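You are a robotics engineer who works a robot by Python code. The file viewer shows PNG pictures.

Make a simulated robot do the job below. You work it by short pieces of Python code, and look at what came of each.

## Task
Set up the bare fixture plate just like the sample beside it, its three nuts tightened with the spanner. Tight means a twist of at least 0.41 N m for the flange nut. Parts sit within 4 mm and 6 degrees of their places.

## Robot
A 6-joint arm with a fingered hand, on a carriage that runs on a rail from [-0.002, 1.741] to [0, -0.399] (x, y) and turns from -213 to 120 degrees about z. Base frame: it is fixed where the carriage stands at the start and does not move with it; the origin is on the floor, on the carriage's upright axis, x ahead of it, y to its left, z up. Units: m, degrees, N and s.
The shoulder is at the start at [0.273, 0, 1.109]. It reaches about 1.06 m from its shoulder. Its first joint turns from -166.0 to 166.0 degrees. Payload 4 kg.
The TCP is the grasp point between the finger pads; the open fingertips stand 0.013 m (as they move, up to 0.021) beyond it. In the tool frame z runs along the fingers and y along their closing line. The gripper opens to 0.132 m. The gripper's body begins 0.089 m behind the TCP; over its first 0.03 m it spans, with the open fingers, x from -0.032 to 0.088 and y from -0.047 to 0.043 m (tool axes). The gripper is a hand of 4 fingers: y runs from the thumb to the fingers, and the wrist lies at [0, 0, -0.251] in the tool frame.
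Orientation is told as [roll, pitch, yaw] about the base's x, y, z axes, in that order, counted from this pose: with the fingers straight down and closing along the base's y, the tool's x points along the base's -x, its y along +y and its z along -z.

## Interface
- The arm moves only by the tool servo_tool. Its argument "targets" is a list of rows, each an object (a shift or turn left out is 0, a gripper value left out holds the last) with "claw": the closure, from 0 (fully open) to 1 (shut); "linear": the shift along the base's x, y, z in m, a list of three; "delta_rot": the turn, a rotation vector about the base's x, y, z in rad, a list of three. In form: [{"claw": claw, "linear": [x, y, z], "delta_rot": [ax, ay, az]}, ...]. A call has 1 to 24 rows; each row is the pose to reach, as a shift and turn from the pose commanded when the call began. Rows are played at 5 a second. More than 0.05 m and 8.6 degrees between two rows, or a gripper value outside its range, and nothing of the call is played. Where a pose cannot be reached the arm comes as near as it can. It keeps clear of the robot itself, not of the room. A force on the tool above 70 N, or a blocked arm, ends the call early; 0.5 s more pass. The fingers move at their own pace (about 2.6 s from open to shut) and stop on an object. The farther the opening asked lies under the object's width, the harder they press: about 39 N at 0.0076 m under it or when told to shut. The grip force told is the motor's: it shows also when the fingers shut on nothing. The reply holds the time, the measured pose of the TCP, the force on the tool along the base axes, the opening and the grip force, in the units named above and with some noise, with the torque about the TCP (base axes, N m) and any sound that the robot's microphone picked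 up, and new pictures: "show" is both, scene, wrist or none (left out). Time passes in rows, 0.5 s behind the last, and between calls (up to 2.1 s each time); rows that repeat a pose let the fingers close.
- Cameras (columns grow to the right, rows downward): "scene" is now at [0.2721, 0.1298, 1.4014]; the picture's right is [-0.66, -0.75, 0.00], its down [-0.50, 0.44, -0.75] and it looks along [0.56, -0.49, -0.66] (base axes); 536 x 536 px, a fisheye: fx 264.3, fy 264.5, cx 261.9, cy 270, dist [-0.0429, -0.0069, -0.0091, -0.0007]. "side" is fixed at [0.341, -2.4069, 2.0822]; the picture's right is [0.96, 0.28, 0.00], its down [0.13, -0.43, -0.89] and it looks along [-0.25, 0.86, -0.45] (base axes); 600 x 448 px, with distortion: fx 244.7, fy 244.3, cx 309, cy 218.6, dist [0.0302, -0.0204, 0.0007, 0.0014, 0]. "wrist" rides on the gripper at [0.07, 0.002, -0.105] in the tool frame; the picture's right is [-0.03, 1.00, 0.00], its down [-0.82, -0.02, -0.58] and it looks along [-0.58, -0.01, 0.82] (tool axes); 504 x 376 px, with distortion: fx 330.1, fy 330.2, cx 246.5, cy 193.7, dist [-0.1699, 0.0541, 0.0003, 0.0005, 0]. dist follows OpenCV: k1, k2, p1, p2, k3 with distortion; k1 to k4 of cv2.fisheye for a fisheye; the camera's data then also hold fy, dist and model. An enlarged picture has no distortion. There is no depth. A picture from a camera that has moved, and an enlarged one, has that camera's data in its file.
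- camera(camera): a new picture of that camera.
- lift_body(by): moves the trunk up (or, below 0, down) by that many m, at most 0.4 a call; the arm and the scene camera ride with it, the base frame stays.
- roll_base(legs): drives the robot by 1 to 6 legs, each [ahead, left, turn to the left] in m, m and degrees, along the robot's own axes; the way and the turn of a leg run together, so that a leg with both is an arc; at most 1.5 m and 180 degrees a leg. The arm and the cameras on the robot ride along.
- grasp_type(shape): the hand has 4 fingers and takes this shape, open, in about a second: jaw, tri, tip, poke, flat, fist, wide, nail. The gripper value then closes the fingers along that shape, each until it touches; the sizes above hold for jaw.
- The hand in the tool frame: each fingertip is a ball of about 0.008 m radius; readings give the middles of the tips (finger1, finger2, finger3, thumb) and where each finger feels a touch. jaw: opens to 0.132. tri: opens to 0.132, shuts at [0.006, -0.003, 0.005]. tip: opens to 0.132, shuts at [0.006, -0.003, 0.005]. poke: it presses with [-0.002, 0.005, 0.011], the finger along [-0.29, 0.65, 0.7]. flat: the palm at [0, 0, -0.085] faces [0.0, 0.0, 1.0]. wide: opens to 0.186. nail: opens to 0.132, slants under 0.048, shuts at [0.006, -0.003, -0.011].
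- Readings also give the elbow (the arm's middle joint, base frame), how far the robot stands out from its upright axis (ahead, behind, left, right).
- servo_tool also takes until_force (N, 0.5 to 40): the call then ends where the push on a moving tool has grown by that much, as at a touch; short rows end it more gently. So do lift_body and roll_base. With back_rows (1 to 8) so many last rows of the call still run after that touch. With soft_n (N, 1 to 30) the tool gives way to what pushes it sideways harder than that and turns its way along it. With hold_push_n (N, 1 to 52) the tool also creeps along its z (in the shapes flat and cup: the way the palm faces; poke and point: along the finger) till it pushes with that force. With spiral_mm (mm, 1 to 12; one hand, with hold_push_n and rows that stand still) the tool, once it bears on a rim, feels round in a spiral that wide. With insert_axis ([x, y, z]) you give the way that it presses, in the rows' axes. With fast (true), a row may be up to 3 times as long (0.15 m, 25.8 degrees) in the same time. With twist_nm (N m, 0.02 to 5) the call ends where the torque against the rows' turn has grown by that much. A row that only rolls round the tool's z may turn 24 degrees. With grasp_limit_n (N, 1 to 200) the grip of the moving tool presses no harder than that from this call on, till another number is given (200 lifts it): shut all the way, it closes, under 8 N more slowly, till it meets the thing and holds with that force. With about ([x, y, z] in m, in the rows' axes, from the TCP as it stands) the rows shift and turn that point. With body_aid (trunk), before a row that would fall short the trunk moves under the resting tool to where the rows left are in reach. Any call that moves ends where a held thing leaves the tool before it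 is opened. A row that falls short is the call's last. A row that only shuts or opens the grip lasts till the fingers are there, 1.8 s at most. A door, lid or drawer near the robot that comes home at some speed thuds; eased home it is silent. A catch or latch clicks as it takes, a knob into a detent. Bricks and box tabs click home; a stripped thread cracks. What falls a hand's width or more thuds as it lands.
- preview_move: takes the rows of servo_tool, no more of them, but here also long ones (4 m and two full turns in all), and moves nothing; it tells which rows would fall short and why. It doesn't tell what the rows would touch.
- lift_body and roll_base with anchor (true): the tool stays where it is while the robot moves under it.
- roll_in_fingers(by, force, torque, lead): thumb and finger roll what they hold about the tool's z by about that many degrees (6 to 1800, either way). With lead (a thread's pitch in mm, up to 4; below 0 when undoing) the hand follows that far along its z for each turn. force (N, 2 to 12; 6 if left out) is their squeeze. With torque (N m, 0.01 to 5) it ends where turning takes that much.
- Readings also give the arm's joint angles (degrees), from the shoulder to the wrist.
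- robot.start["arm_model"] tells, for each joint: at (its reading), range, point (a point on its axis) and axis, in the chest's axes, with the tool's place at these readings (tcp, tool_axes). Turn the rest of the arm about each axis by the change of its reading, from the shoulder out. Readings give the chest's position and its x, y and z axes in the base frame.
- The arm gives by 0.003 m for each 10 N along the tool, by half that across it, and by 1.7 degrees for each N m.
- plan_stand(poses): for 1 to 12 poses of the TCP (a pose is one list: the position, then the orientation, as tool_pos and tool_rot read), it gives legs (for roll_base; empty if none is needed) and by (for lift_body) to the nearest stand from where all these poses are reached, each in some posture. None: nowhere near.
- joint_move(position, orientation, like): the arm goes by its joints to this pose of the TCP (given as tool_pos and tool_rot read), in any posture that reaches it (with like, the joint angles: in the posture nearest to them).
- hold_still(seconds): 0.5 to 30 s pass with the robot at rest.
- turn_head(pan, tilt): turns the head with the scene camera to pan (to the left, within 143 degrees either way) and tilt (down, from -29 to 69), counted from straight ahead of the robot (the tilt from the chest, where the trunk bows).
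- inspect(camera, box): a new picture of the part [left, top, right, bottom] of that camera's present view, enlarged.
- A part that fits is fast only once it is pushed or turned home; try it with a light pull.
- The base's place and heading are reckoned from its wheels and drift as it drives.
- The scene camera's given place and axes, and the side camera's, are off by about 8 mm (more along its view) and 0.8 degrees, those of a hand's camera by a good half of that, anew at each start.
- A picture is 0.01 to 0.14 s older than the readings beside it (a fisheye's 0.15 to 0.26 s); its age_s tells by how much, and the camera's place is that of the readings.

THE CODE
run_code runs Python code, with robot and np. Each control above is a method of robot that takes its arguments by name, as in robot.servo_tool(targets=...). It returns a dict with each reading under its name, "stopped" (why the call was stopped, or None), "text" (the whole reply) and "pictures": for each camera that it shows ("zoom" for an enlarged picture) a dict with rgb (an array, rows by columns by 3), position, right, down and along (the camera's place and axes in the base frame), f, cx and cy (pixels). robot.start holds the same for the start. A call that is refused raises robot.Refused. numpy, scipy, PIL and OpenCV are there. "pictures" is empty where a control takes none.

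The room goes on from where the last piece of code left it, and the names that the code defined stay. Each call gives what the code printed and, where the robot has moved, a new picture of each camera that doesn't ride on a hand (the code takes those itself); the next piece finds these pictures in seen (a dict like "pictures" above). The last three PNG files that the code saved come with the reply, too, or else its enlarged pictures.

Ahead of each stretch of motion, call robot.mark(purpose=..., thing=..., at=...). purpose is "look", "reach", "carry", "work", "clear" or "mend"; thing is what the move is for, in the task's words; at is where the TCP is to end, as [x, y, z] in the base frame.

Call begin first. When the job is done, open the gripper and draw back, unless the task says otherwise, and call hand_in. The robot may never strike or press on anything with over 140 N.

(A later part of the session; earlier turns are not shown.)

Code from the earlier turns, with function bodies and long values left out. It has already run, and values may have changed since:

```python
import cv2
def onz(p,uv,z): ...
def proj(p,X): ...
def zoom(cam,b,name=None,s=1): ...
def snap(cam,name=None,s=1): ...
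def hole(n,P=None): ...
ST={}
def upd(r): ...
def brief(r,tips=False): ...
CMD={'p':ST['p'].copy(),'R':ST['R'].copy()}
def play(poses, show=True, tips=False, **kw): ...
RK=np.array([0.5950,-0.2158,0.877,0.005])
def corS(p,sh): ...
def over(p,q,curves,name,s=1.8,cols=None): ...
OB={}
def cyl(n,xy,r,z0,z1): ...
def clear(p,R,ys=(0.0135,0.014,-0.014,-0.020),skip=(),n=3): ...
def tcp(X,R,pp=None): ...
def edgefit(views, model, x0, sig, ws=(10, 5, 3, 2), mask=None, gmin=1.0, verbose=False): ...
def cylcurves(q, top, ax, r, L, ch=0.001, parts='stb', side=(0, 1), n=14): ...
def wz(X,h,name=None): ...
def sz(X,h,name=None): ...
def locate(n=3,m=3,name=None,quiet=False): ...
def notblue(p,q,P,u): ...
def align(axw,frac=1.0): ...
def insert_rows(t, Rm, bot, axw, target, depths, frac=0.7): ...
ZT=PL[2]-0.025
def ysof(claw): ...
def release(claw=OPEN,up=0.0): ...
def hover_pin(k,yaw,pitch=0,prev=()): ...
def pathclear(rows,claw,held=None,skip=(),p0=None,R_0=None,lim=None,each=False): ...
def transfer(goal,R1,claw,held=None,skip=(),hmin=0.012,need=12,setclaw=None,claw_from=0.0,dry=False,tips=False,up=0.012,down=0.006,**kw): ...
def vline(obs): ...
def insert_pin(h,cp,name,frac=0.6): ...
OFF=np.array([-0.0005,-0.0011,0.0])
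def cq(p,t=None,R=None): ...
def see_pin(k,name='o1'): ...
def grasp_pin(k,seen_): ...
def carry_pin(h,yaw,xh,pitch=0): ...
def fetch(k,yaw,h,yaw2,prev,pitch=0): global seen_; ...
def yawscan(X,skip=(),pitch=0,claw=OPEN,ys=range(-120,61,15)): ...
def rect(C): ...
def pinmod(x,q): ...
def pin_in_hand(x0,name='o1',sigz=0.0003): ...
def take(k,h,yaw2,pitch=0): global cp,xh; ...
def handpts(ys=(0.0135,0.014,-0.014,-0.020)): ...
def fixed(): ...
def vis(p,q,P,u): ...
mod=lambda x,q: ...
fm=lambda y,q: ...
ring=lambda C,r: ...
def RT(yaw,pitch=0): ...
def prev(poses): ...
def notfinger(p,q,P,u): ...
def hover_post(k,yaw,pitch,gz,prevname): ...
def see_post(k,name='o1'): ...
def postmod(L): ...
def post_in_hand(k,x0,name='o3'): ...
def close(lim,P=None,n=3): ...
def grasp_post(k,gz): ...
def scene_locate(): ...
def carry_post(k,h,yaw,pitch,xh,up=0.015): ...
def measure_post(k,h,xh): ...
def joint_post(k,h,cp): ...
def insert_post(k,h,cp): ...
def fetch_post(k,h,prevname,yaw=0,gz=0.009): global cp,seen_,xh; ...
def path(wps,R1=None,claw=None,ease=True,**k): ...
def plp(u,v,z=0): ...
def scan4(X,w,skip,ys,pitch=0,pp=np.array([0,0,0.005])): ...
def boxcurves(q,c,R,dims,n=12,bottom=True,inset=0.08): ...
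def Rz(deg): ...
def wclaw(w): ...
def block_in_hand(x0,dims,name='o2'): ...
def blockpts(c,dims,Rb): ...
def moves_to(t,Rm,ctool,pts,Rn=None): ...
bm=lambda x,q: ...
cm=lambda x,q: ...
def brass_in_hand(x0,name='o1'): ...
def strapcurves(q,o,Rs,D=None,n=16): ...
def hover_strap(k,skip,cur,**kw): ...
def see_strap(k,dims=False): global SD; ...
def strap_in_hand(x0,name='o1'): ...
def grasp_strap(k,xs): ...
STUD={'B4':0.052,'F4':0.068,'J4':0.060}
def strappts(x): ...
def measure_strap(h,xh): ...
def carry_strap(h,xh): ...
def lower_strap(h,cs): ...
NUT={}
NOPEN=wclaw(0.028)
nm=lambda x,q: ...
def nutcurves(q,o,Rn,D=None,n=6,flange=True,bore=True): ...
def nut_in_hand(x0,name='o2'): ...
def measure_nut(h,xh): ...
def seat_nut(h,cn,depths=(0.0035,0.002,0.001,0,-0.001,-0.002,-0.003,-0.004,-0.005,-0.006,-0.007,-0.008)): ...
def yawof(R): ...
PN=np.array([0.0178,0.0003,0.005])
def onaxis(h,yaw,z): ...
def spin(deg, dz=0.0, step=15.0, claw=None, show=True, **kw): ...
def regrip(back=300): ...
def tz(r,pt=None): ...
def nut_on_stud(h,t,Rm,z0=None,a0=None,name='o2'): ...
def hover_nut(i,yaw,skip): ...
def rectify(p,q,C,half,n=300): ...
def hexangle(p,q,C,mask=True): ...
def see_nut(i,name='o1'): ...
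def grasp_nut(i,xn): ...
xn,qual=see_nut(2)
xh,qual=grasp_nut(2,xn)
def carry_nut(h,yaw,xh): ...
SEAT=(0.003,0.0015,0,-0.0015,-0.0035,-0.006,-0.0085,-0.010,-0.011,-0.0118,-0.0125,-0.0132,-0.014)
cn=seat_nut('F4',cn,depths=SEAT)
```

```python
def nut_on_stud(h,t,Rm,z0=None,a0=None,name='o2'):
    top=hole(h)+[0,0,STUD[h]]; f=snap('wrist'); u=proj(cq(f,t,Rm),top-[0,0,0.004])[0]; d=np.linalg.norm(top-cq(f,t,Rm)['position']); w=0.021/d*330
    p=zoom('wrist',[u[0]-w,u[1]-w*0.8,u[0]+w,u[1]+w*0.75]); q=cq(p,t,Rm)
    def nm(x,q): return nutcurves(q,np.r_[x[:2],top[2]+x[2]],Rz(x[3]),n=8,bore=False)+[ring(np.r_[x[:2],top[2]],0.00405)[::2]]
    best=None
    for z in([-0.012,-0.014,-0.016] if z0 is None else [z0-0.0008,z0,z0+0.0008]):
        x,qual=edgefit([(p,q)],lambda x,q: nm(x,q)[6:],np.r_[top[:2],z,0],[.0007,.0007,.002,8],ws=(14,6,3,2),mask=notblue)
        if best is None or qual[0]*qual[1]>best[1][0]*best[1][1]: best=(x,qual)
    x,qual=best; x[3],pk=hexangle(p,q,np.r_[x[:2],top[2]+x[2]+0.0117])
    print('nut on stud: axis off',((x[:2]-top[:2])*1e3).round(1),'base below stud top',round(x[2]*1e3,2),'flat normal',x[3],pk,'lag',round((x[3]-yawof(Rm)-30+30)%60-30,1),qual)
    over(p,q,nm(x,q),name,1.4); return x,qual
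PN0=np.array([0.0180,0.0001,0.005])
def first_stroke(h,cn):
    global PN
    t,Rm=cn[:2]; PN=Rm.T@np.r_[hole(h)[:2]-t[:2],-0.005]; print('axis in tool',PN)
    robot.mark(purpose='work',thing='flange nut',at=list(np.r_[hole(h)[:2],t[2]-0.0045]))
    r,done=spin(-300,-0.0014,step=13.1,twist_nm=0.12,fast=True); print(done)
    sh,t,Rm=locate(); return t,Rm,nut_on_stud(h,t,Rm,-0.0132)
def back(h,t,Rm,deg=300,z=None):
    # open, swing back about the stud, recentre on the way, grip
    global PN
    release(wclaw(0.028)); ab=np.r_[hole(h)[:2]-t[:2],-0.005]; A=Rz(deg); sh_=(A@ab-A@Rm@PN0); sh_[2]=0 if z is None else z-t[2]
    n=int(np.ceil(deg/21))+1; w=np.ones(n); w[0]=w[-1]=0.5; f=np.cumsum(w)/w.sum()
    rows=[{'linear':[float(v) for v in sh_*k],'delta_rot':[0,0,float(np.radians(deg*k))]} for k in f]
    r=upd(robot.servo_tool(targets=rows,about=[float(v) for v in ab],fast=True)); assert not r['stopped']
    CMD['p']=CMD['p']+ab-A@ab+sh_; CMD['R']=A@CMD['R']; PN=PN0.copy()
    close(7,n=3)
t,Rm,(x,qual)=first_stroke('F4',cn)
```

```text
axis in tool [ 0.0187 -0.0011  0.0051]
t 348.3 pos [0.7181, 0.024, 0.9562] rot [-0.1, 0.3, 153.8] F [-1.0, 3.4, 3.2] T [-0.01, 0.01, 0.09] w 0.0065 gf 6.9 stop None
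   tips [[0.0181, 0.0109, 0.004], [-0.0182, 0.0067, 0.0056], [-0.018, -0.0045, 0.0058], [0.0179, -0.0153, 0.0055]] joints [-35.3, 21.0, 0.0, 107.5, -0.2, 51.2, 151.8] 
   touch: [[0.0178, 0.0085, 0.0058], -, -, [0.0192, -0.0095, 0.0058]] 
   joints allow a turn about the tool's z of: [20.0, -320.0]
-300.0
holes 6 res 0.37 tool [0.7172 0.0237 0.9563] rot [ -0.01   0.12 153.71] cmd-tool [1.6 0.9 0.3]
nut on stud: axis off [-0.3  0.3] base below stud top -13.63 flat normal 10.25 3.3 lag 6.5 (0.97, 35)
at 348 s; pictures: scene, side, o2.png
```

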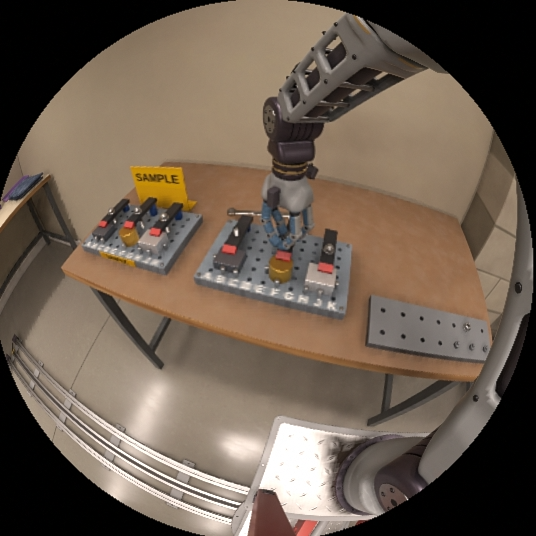

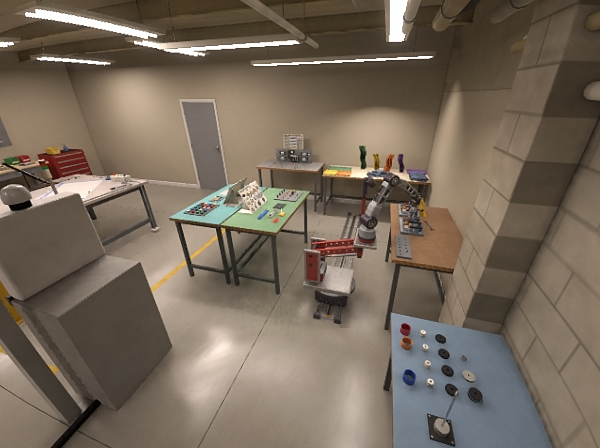

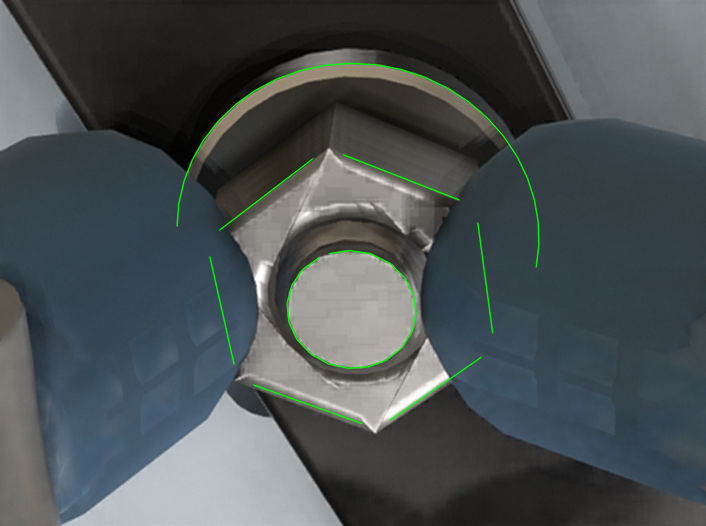

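```python
import inspect as _i
print(t,yawof(Rm),CMD)
```

```text
[0.7172 0.0237 0.9563] 153.70746500029426 {'p': array([0.7189, 0.0246, 0.9566]), 'R': array([[ 0.8965, -0.4431,  0.0031],
       [-0.4431, -0.8965, -0.0054],
       [ 0.0052,  0.0035, -1.    ]])}
at 348 s; pictures: none, as the robot has not moved
```

```python
robot.mark(purpose='work',thing='flange nut',at=list(np.r_[hole('F4')[:2],0.954]))
back('F4',t,Rm,300,z=0.9558)
r,done=spin(-300,-0.00125,step=13.1,twist_nm=0.12,fast=True); print(done)
sh,t,Rm=locate(); xs=nut_on_stud('F4',t,Rm,-0.0149)
```

```text
t 355.4 pos [0.7346, 0.0345, 0.958] rot [0.1, 0.3, 93.7] F [-0.7, 0.4, 0.4] T [-0.01, 0.03, 0.06] w 0.0085 gf 6.8 stop None
   tips [[0.0176, 0.0149, 0.0053], [-0.0186, 0.0066, 0.0044], [-0.0178, -0.0064, 0.0053], [0.0181, -0.0142, 0.005]] joints [-35.2, 23.5, 0.0, 103.7, -0.3, 53.0, -148.4] 
   mean force: [0.2, 0.21, 0.43] 
   touch: [[0.0184, 0.0094, 0.0071], -, -, [0.0194, -0.0082, 0.0052]] 
   joints allow a turn about the tool's z of: [320.0, -20.0]
t 360.6 pos [0.7189, 0.0245, 0.9547] rot [-0.1, 0.3, 153.5] F [-0.6, 0.8, 0.1] T [0.01, -0.05, 0.05] w 0.0083 gf 6.9 stop None
   tips [[0.0178, 0.0133, 0.0049], [-0.0186, 0.0066, 0.0044], [-0.0178, -0.0064, 0.0053], [0.0186, -0.0149, 0.0053]] joints [-35.3, 21.3, 0.0, 107.4, -0.3, 51.1, 152.0] 
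   touch: [[0.0177, 0.0081, 0.0048], -, -, [0.0191, -0.0093, 0.0046]] 
   joints allow a turn about the tool's z of: [20.0, -320.0]
-300.0
holes 6 res 0.39 tool [0.7182 0.0239 0.9546] rot [  0.12   0.13 153.58] cmd-tool [1.8 1.6 0.2]
nut on stud: axis off [-0.3  0.3] base below stud top -14.83 flat normal 10.75 3.7 lag 7.2 (1.0, 34)
at 361 s; pictures: scene, side, o2.png
```

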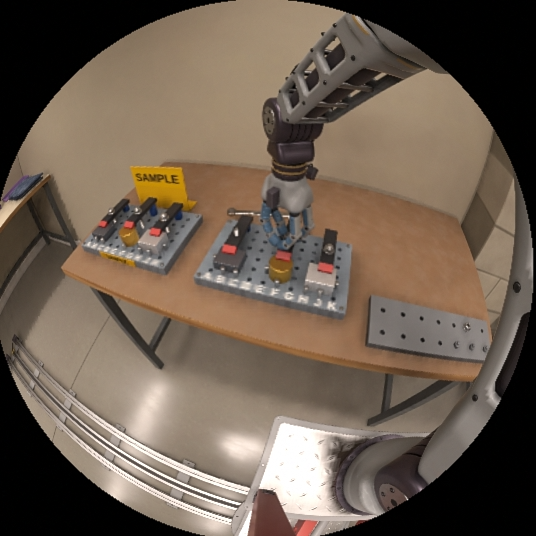

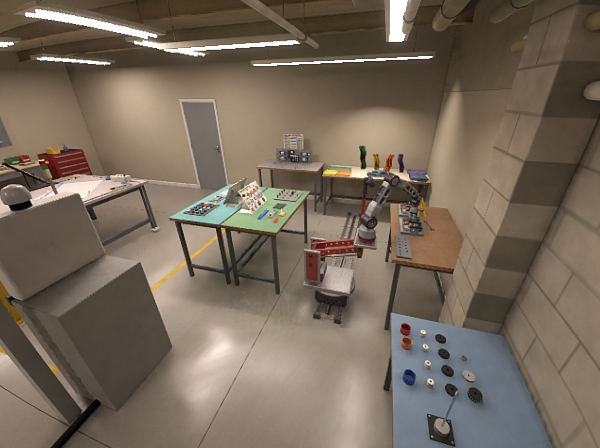

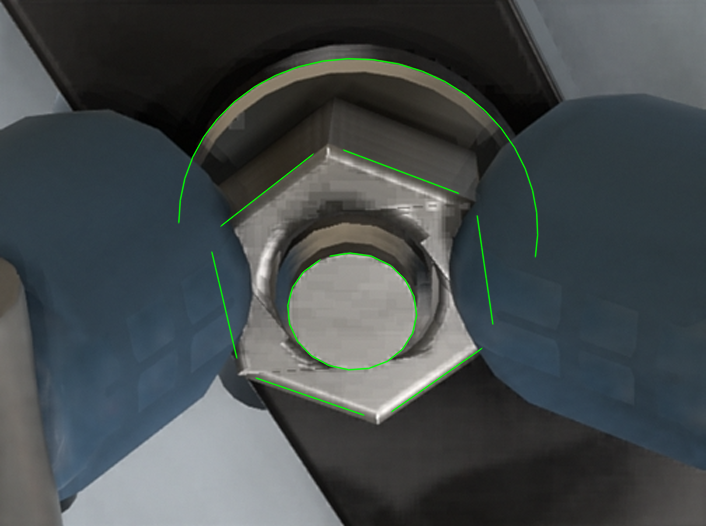

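```python
back('F4',t,Rm,300,z=0.9547)
r,done=spin(-300,-0.00125,step=13.1,twist_nm=0.12,fast=True); print(done)
sh,t,Rm=locate(); xs=nut_on_stud('F4',t,Rm,-0.0161)
```

```text
t 367.8 pos [0.7358, 0.0338, 0.9551] rot [0.1, 0.3, 93.4] F [-1.5, -0.1, -0.2] T [-0.01, 0.02, -0.02] w 0.0097 gf 7.3 stop None
   tips [[0.0183, 0.0145, 0.005], [-0.0183, 0.0063, 0.0044], [-0.0184, -0.0059, 0.0055], [0.018, -0.0138, 0.0054]] joints [-35.3, 23.7, 0.0, 103.6, -0.3, 53.0, -148.0] 
   mean force: [-0.45, -0.07, 0.36] 
   touch: [[0.0182, 0.009, 0.0051], -, -, [0.0186, -0.0078, 0.0049]]
t 373.1 pos [0.7193, 0.0245, 0.9527] rot [0.1, 0.3, 153.7] F [-0.7, 0.3, -0.9] T [0.03, -0.01, 0.04] w 0.0092 gf 7.1 stop None
   tips [[0.0183, 0.0145, 0.005], [-0.0183, 0.0063, 0.0044], [-0.0186, -0.0056, 0.0055], [0.0187, -0.0144, 0.004]] joints [-35.5, 21.5, 0.0, 107.4, -0.5, 51.0, 152.2] 
   touch: [[0.0177, 0.0084, 0.0052], -, -, [0.0186, -0.0075, 0.004]] 
   joints allow a turn about the tool's z of: [20.0, -320.0]
-300.0
holes 7 res 0.39 tool [0.7179 0.0247 0.9531] rot [  0.19   0.21 153.7 ] cmd-tool [2.2 1.4 0.5]
nut on stud: axis off [-0.3  0.2] base below stud top -16.04 flat normal 11.25 3.6 lag 7.6 (1.0, 35)
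at 373 s; pictures: scene, side, o2.png
```

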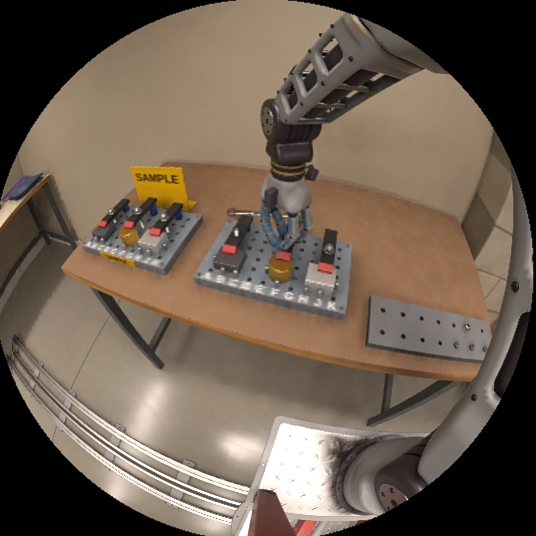

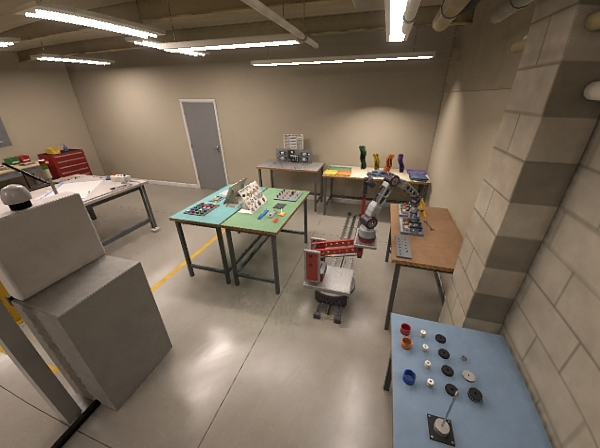

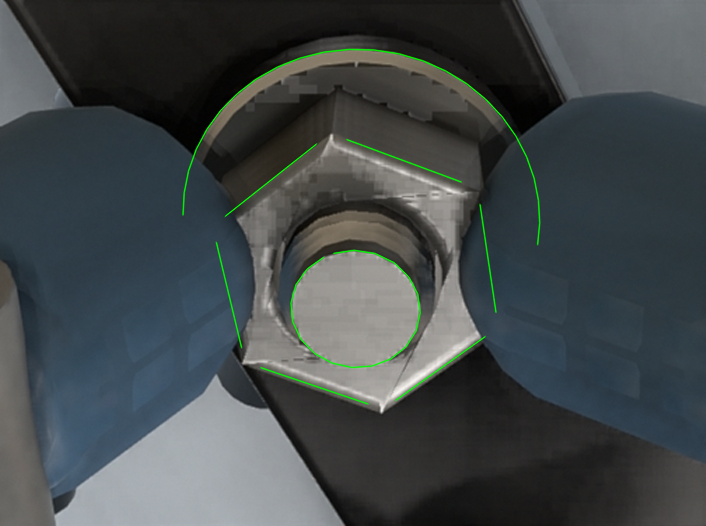

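```python
back('F4',t,Rm,240,z=0.9538)
r,done=spin(-200,-0.0003,step=8.3,twist_nm=0.1); print(done)
sh,t,Rm=locate(); xs=nut_on_stud('F4',t,Rm,-0.0168)
```

```text
t 379.3 pos [0.752, 0.0271, 0.9549] rot [-0.1, 0.3, 33.5] F [0.7, -0.1, 0.2] T [0.0, -0.03, 0.01] w 0.0097 gf 6.6 stop None
   tips [[0.0178, 0.0168, 0.0051], [-0.0184, 0.0079, 0.0039], [-0.0191, -0.0047, 0.0049], [0.0196, -0.0146, 0.0051]] joints [-33.6, 24.8, 0.0, 101.8, -0.3, 53.7, -89.8] 
   mean force: [-0.01, 0.19, -0.04] 
   touch: [[0.0179, 0.0098, 0.0049], -, -, [0.0195, -0.0082, 0.0043]] 
   joints allow a turn about the tool's z of: [260.0, -80.0]
Traceback (most recent call last):
  File "code104", line 2, in <module>
    r,done=spin(-200,-0.0003,step=8.3,twist_nm=0.1); print(done)
           ~~~~^^^^^^^^^^^^^^^^^^^^^^^^^^^^^^^^^^^^
  File "code89", line 7, in spin
    r=upd(robot.servo_tool(targets=rows,about=[float(v) for v in ab],**kw))
          ~~~~~~~~~~~~~~~~^^^^^^^^^^^^^^^^^^^^^^^^^^^^^^^^^^^^^^^^^^^^^^^^
Refused: the rows must be a list of 1 to 24 entries
at 379 s; pictures: scene, side
```

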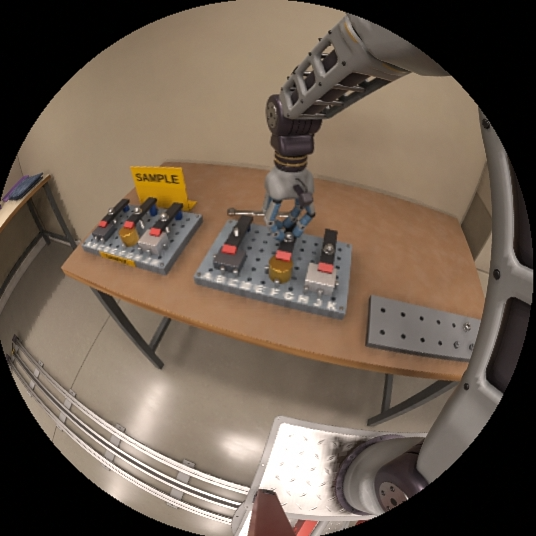

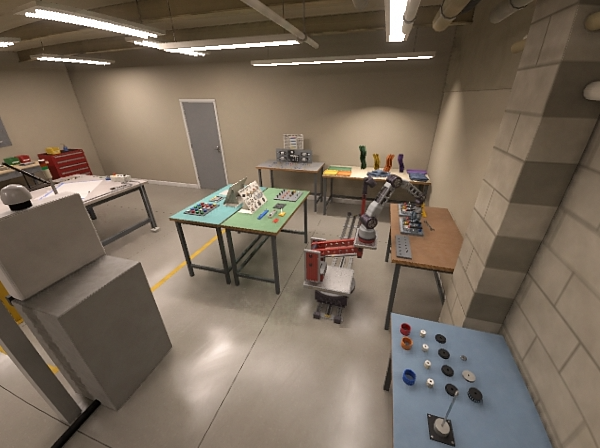

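```python
r,done=spin(-195,-0.0003,step=8.5,twist_nm=0.1); print(done)
sh,t,Rm=locate(); xs=nut_on_stud('F4',t,Rm,-0.0168)
```

```text
t 385.0 pos [0.7177, 0.0111, 0.9532] rot [0.1, 0.1, -161.4] F [-3.2, -0.2, -0.1] T [0.0, 0.02, 0.08] w 0.0089 gf 7.3 stop None
   tips [[0.018, 0.0149, 0.0052], [-0.0181, 0.0068, 0.0054], [-0.0183, -0.0042, 0.0051], [0.0178, -0.0148, 0.0049]] joints [-34.1, 20.4, 0.0, 109.0, -0.1, 50.5, 105.6] 
   touch: [[0.0172, 0.0091, 0.0055], -, -, [0.0197, -0.0086, 0.0066]] 
   joints allow a turn about the tool's z of: [60.0, -270.0]
-195.0
holes 7 res 0.43 tool [0.7167 0.01   0.9538] rot [   0.04   -0.01 -161.46] cmd-tool [2.8 2.2 0.2]
nut on stud: axis off [-0.4 -0.2] base below stud top -16.91 flat normal 0.5 3.0 lag 12.0 (0.95, 37)
at 385 s; pictures: scene, side, o2.png
```

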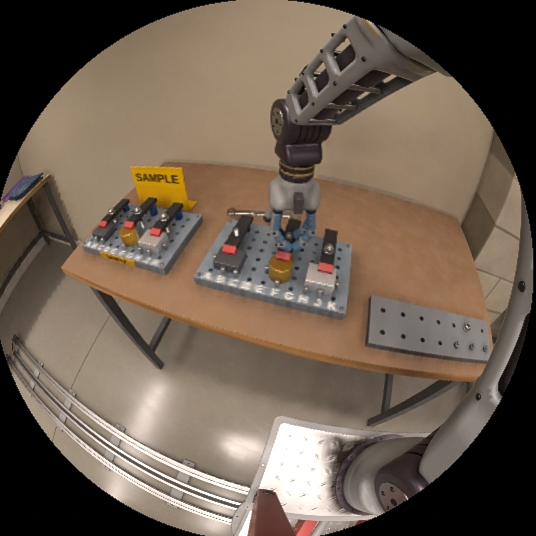

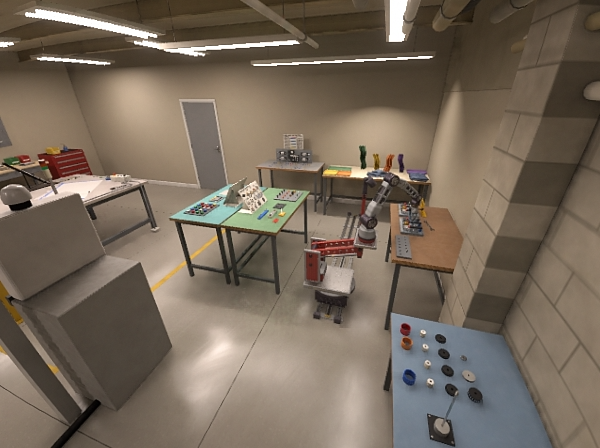

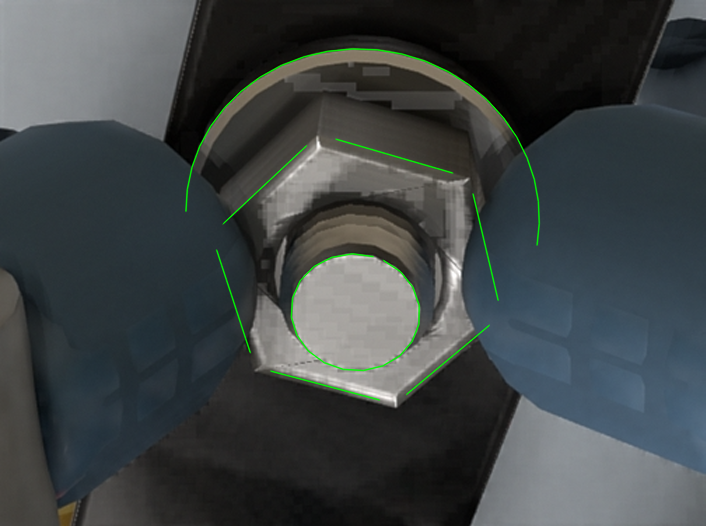

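```python
r,done=spin(-20,0,step=6,twist_nm=0.1); print(done)
sh,t,Rm=locate(); xs=nut_on_stud('F4',t,Rm,-0.0168)
```

```text
t 386.5 pos [0.7177, 0.0186, 0.9548] rot [-0.2, 0.2, 178.8] F [-1.1, 1.5, 1.4] T [0.01, -0.01, 0.1] w 0.0089 gf 6.8 stop None
   tips [[0.018, 0.0149, 0.0052], [-0.0181, 0.0068, 0.0054], [-0.0183, -0.0042, 0.0051], [0.0178, -0.0148, 0.0049]] joints [-34.7, 20.7, 0.0, 108.4, 0.0, 50.5, 125.8] 
   touch: [[0.0171, 0.0099, 0.005], -, -, [0.0186, -0.0096, 0.0056]] 
   joints allow a turn about the tool's z of: [40.0, -290.0]
-20.0
holes 9 res 0.27 tool [0.7167 0.017  0.9541] rot [ -0.18   0.07 178.83] cmd-tool [ 1.9  1.4 -0. ]
nut on stud: axis off [-0.4 -0. ] base below stud top -16.88 flat normal 47.5 4.0 lag 18.7 (0.95, 38)
at 387 s; pictures: scene, side, o2.png
```

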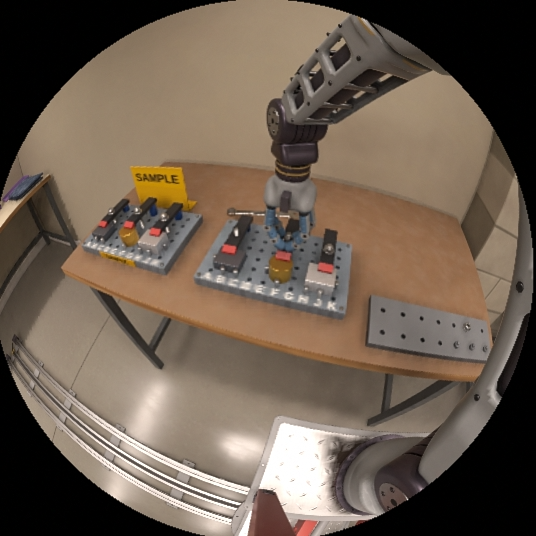

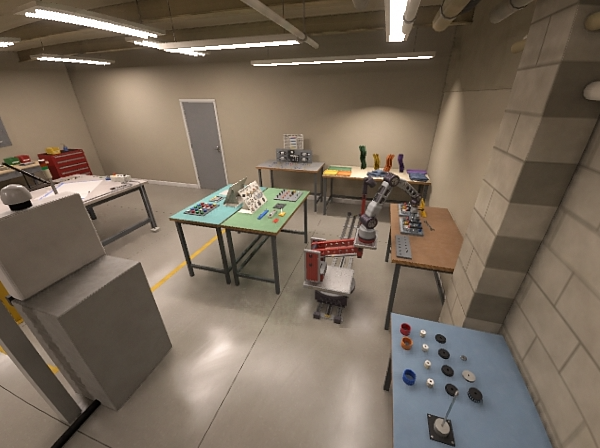

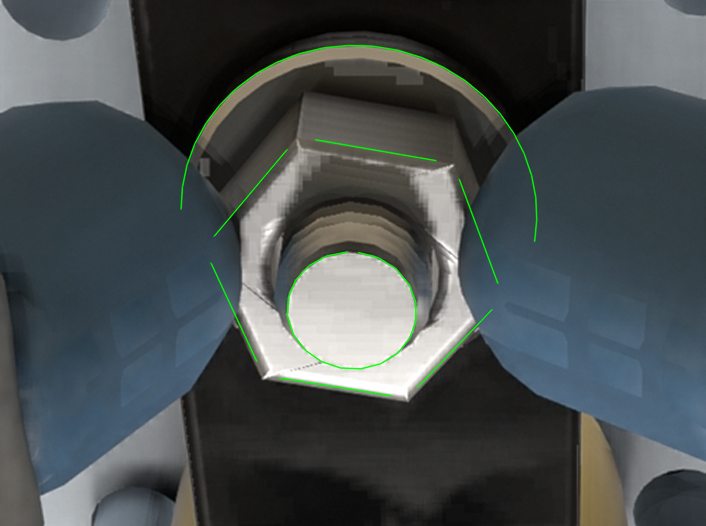

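```python
HEX={'F4':xs[0][3]}
robot.mark(purpose='clear',thing='flange nut',at=list(t+[0,0,0.03]))
CMD['p']=t+OFF; CMD['R']=Rm.copy()
release(NOPEN)
zF=hole('F4')[2]+STUD['F4']-0.016
cyl('nutF4',hole('F4'),0.0122,zF,zF+0.003); cyl('hexF4',hole('F4'),0.0098,zF,zF+0.012)
print(NUT[3])
for y in(-68,-8,52):
    R=RT(y); g=np.r_[NUT[3][:2],RK[2]+0.0103]; print(y,clear(tcp(g,R),R,ysof(NOPEN),skip=('nut3','rack')))
hover_nut(3,-8,('nutF4','hexF4','studF4','strapF4','nut3'))
xn,qual=see_nut(3)
```

```text
[  0.6489  -0.4615 -38.11  ]
-68 [(8.3, 'rackpost5'), (19.8, 'rackpost6'), (19.9, 'table')]
-8 [(19.9, 'table'), (34.0, 'rackpost5'), (36.3, 'rackpost6')]
52 [(17.6, 'rackpost4'), (19.9, 'table'), (21.3, 'rackpost5')]
[(19.9, 'table'), (34.0, 'rackpost5'), (36.3, 'rackpost6')]
transfer h 0.018 rows 26 clear [(15.0, 'studJ4'), (19.0, 'hexJ4'), (19.8, 'brass')]
t 394.0 pos [0.6689, -0.463, 0.9158] rot [0.4, 0.3, -8.4] F [-0.9, 0.2, -1.3] T [0.0, 0.0, -0.02] w 0.0293 gf 0.0 stop None
   tips [[0.0176, 0.0223, 0.0045], [-0.018, 0.0224, 0.005], [-0.0181, -0.0224, 0.0043], [0.0189, -0.0215, 0.0059]] joints [27.9, 14.4, 0.0, 125.8, 0.3, 40.2, -109.8] 
   joints allow a turn about the tool's z of: [280.0, -60.0]
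nut [  0.6482  -0.4624 -40.       0.8763] (0.83, 60) 5.1 [  0.6489  -0.4615 -38.11  ]
at 394 s; pictures: scene, side, o1.png
```

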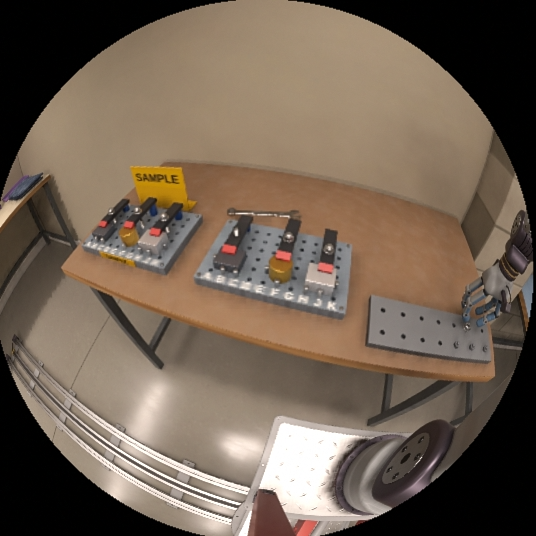

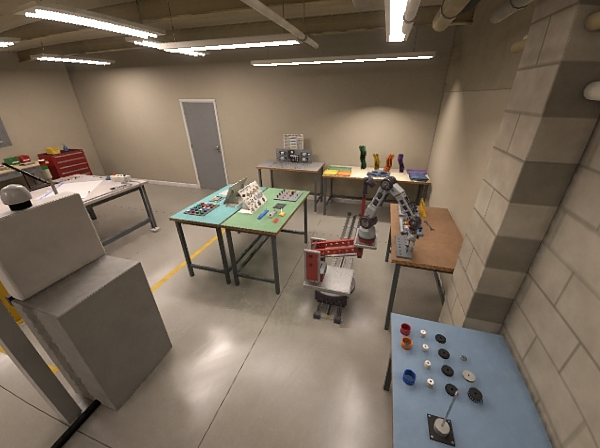

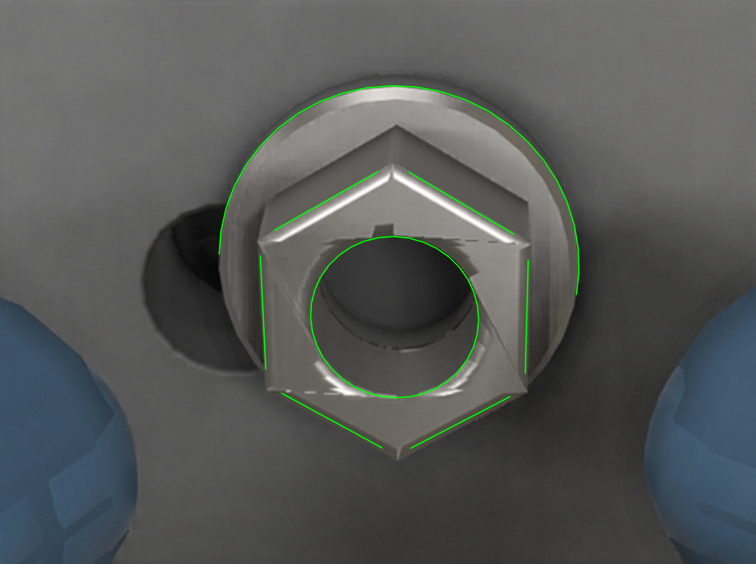

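```python
xh,qual=grasp_nut(3,xn)
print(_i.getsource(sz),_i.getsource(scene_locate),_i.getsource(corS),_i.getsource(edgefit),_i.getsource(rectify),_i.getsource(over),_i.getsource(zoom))
print(OB['spanner'])
shs=scene_locate()
pS=sz([0.865,0.11,ZT],0.125,'sp_scene')
```

```text
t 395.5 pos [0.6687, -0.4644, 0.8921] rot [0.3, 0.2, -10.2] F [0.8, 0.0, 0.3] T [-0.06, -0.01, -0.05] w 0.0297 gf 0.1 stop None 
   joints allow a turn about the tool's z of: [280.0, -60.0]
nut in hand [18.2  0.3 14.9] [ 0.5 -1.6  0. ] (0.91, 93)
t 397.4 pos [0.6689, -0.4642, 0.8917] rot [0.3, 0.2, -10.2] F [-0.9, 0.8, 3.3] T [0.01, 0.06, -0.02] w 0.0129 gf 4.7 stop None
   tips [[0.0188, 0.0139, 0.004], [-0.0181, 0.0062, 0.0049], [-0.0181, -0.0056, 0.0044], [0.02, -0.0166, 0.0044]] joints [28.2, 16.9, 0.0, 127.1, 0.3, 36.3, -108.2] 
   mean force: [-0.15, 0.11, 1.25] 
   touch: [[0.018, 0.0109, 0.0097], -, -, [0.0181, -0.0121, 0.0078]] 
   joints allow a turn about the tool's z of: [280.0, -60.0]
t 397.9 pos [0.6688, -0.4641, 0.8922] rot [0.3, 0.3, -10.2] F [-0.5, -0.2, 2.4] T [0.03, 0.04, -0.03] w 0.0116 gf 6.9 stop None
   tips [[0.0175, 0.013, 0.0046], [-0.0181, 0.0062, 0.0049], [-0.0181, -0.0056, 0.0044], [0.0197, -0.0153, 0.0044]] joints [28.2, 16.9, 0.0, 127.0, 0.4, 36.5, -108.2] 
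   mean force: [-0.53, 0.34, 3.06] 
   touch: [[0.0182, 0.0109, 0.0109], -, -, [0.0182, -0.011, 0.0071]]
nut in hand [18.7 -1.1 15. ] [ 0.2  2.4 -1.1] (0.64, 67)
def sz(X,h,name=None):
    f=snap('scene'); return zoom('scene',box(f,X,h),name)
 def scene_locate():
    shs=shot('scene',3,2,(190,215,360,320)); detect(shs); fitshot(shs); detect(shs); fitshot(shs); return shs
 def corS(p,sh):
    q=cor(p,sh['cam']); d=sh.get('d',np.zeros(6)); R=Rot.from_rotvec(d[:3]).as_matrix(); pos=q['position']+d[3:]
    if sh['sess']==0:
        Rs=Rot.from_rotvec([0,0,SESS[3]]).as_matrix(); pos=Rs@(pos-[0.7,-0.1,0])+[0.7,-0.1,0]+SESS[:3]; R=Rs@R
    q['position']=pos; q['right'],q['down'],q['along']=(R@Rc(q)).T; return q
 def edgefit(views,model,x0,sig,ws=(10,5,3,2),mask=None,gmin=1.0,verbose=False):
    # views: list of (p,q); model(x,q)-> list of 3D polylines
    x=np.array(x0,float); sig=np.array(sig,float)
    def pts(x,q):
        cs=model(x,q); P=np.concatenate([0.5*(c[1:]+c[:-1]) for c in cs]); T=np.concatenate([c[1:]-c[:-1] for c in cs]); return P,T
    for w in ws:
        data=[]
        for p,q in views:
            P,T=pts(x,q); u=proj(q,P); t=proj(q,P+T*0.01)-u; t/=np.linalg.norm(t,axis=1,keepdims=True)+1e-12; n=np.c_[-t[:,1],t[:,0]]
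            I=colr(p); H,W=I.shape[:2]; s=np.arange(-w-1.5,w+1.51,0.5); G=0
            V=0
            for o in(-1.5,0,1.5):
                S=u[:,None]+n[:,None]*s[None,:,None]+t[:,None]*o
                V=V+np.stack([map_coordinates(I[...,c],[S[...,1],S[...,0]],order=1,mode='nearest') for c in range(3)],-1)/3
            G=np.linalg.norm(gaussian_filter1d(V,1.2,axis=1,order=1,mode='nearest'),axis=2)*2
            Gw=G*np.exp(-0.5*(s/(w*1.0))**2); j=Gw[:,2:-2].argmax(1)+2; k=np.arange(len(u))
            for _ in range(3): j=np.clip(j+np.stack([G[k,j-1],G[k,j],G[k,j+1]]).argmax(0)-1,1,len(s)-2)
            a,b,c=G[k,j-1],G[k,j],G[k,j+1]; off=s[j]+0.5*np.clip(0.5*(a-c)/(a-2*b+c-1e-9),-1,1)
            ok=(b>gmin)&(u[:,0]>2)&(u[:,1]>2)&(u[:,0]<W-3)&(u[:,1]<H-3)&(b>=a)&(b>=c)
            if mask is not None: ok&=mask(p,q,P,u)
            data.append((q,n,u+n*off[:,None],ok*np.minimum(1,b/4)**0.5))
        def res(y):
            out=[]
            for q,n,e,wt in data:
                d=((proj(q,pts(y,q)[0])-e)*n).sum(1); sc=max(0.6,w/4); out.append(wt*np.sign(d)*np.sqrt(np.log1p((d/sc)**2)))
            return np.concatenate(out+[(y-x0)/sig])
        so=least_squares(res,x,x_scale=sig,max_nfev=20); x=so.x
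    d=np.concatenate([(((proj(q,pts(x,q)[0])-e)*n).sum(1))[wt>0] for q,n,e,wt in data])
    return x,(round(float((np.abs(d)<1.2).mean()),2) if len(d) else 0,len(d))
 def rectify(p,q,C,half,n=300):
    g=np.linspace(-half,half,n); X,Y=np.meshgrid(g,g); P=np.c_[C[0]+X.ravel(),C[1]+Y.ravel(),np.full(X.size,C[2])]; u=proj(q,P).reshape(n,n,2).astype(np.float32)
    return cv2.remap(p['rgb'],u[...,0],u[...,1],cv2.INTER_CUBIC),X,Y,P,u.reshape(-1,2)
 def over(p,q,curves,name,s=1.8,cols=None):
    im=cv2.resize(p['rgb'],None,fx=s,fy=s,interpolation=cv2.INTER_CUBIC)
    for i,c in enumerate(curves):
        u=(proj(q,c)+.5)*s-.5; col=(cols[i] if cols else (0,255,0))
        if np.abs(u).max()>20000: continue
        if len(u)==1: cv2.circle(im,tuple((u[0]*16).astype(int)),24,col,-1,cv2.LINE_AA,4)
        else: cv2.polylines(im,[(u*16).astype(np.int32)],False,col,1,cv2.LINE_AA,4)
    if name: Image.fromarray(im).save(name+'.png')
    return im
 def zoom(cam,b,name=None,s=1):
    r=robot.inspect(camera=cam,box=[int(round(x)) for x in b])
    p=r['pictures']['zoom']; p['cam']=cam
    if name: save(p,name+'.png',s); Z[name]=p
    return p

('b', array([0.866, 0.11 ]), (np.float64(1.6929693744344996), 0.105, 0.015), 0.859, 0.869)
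at 398 s; pictures: scene, side, o2.png, o3.png, sp_scene.png
```

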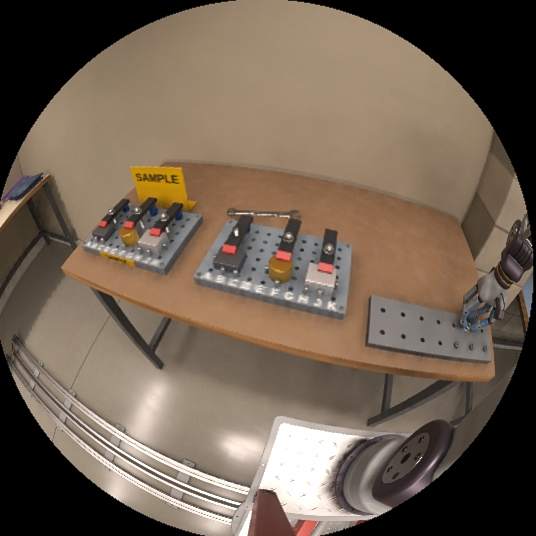

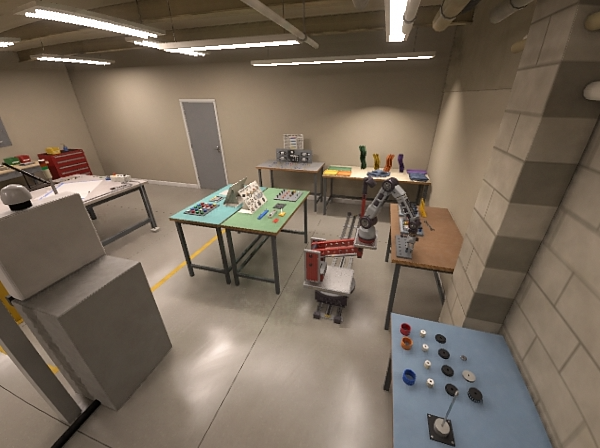

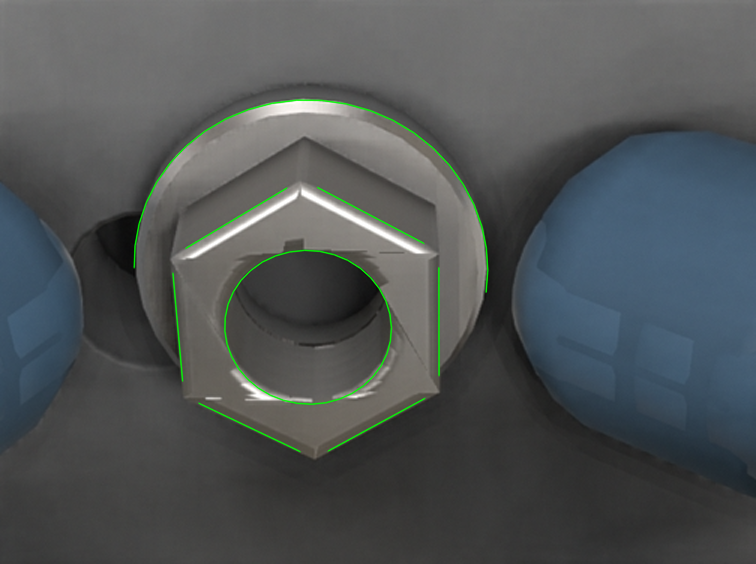

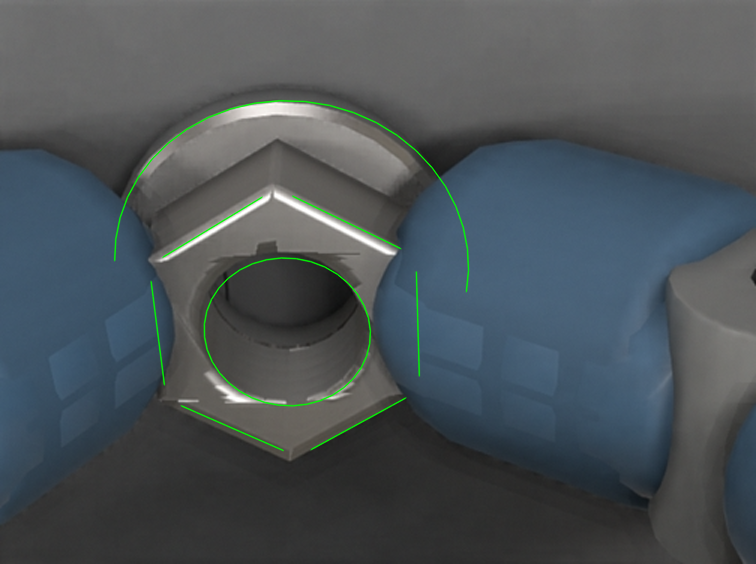

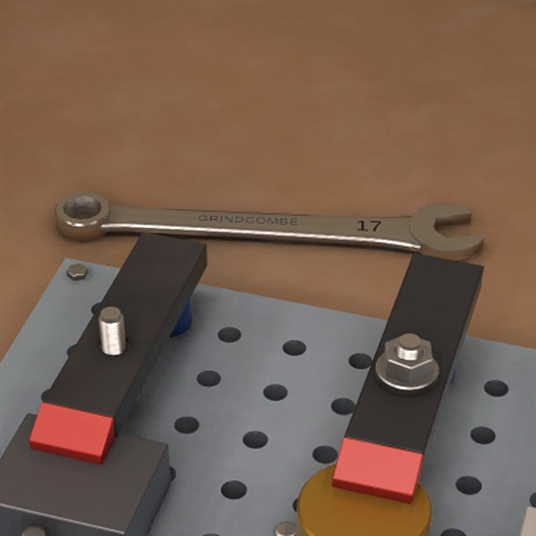

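```python
qS=corS(pS,shs)
Xr=onz(qS,[[82,207]],ZT+0.009)[0] if True else None
Xo=onz(qS,[[450,228]],ZT+0.006)[0]; print(Xr,Xo)
pSr=sz(Xr,0.035,'sp_ring'); pSo=sz(Xo,0.035,'sp_open'); pSm=sz((Xr+Xo)/2,0.07); shs_sp=shs
robot.mark(purpose='carry',thing='flange nut',at=list(hole('B4')+[0,0,STUD['B4']+0.005]))
cn=carry_nut('B4',104,xh)
```

```text
[0.8838 0.2123 0.8681] [0.925  0.0317 0.8651]
transfer h 0.024 rows 26 clear [(1.0, 'rack'), (6.0, 'studB4'), (14.4, 'studF4')]
t 403.9 pos [0.73, 0.1554, 0.9573] rot [0.3, 0.3, 104.0] F [0.5, 0.1, 0.4] T [-0.01, -0.04, -0.02] w 0.0105 gf 7.0 stop None
   tips [[0.0175, 0.013, 0.0046], [-0.0181, 0.0062, 0.0049], [-0.0176, -0.0049, 0.0058], [0.0195, -0.0139, 0.0047]] joints [-44.8, 32.4, 0.0, 88.4, -0.1, 59.6, -149.1] 
   touch: [[0.0178, 0.0111, 0.0116], -, -, [0.018, -0.0093, 0.0069]] 
   joints allow a turn about the tool's z of: [320.0, -20.0]
holes 1 res 0.04 tool [0.7291 0.1543 0.9559] rot [  0.43   0.09 103.89] cmd-tool [-0.7 -1.1  1.2]
nut in hand [18.4 -1.  15.1] [ 0.7  0.8 -0.8] (0.66, 73)
nut base - stud top [-0.1  0.2  4.8]
at 404 s; pictures: scene, side, sp_open.png, o2.png, o3.png
```

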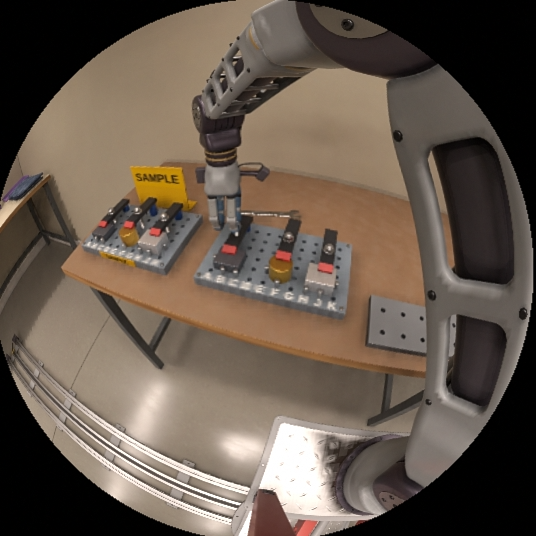

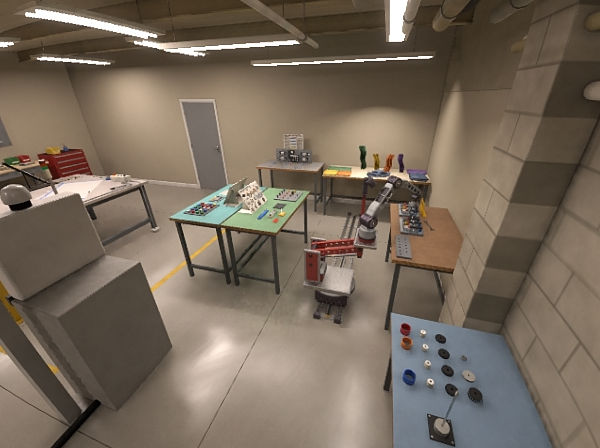

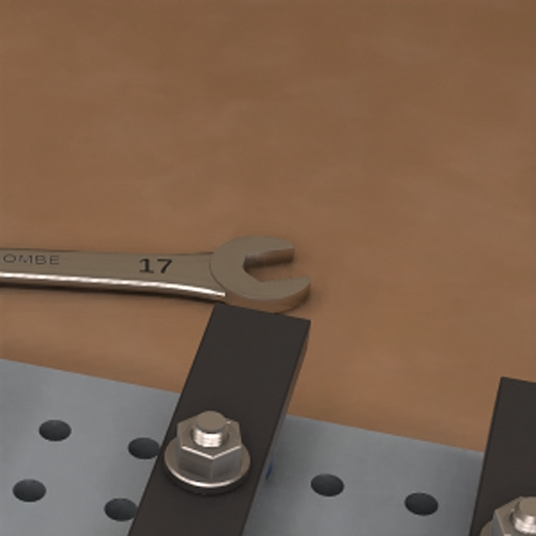

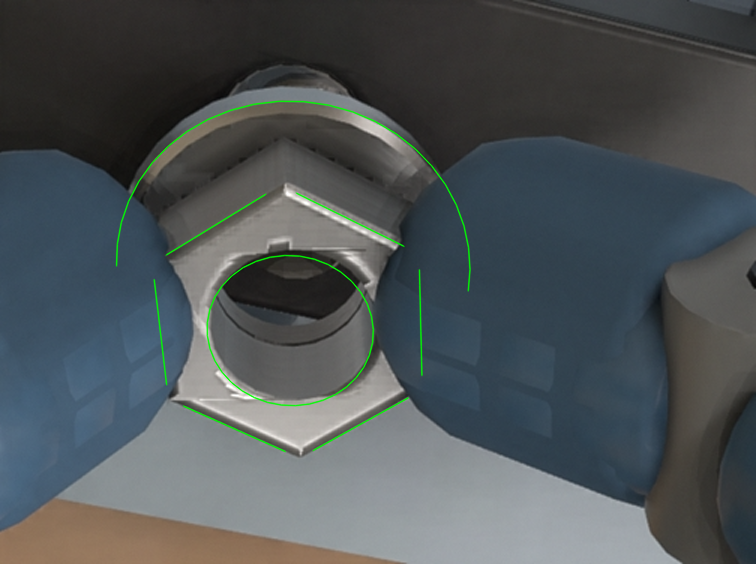

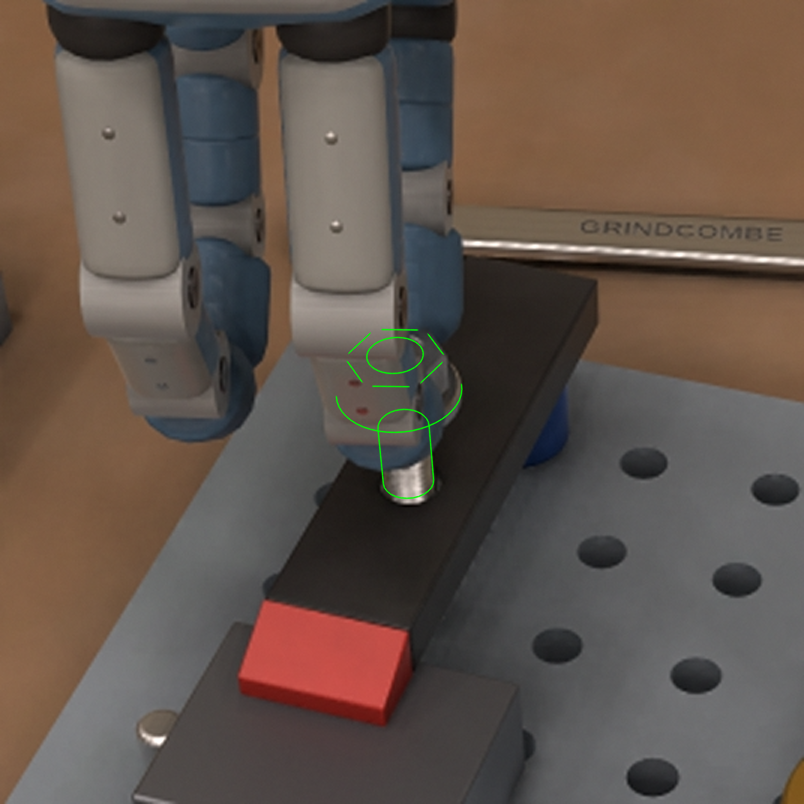

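```python
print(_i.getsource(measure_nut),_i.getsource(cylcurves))
t,Rm,xh,n,qual=cn
top=hole('B4')+[0,0,STUD['B4']]
f=snap('wrist'); over(f,cq(f,t,Rm),[ring(top,0.004),ring(top-[0,0,0.016],0.0055)]+[ring(hole(a+b),0.005) for a in 'ABC' for b in '1234567' if True],'o1',2)
p=wz(top,0.016); q=cq(p,t,Rm)
over(p,q,[ring(top,0.00405),ring(top-[0,0,0.016],0.0055),ring(top-[0,0,0.016],0.005)],'o2',1.8)
```

```text
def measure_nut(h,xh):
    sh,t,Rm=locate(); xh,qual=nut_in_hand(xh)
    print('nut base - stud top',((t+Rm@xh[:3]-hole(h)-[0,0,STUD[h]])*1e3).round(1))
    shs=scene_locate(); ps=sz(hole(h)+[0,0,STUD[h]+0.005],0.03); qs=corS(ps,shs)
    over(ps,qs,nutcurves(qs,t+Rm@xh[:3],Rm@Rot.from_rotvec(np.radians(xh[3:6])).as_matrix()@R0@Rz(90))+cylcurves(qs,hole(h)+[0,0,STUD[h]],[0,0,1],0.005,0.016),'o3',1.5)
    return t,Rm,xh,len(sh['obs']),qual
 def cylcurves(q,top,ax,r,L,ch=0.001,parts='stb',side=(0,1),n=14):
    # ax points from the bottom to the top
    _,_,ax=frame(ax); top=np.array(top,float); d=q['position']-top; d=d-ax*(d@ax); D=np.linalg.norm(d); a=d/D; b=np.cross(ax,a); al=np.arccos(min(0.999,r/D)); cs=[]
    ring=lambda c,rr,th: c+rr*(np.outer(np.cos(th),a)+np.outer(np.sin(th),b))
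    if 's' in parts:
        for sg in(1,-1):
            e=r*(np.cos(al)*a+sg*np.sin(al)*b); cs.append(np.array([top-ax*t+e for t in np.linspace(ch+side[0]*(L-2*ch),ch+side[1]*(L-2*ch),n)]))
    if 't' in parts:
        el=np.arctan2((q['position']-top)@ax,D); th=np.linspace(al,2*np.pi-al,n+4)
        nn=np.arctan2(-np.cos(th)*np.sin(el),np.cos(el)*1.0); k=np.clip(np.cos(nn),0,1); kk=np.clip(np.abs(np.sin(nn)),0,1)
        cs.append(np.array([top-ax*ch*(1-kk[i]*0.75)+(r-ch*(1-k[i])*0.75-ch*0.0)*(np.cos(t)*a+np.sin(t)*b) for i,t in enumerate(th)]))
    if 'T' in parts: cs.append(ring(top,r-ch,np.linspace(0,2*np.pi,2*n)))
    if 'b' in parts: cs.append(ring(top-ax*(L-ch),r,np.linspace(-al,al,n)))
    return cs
at 404 s; pictures: o1.png, o2.png
```

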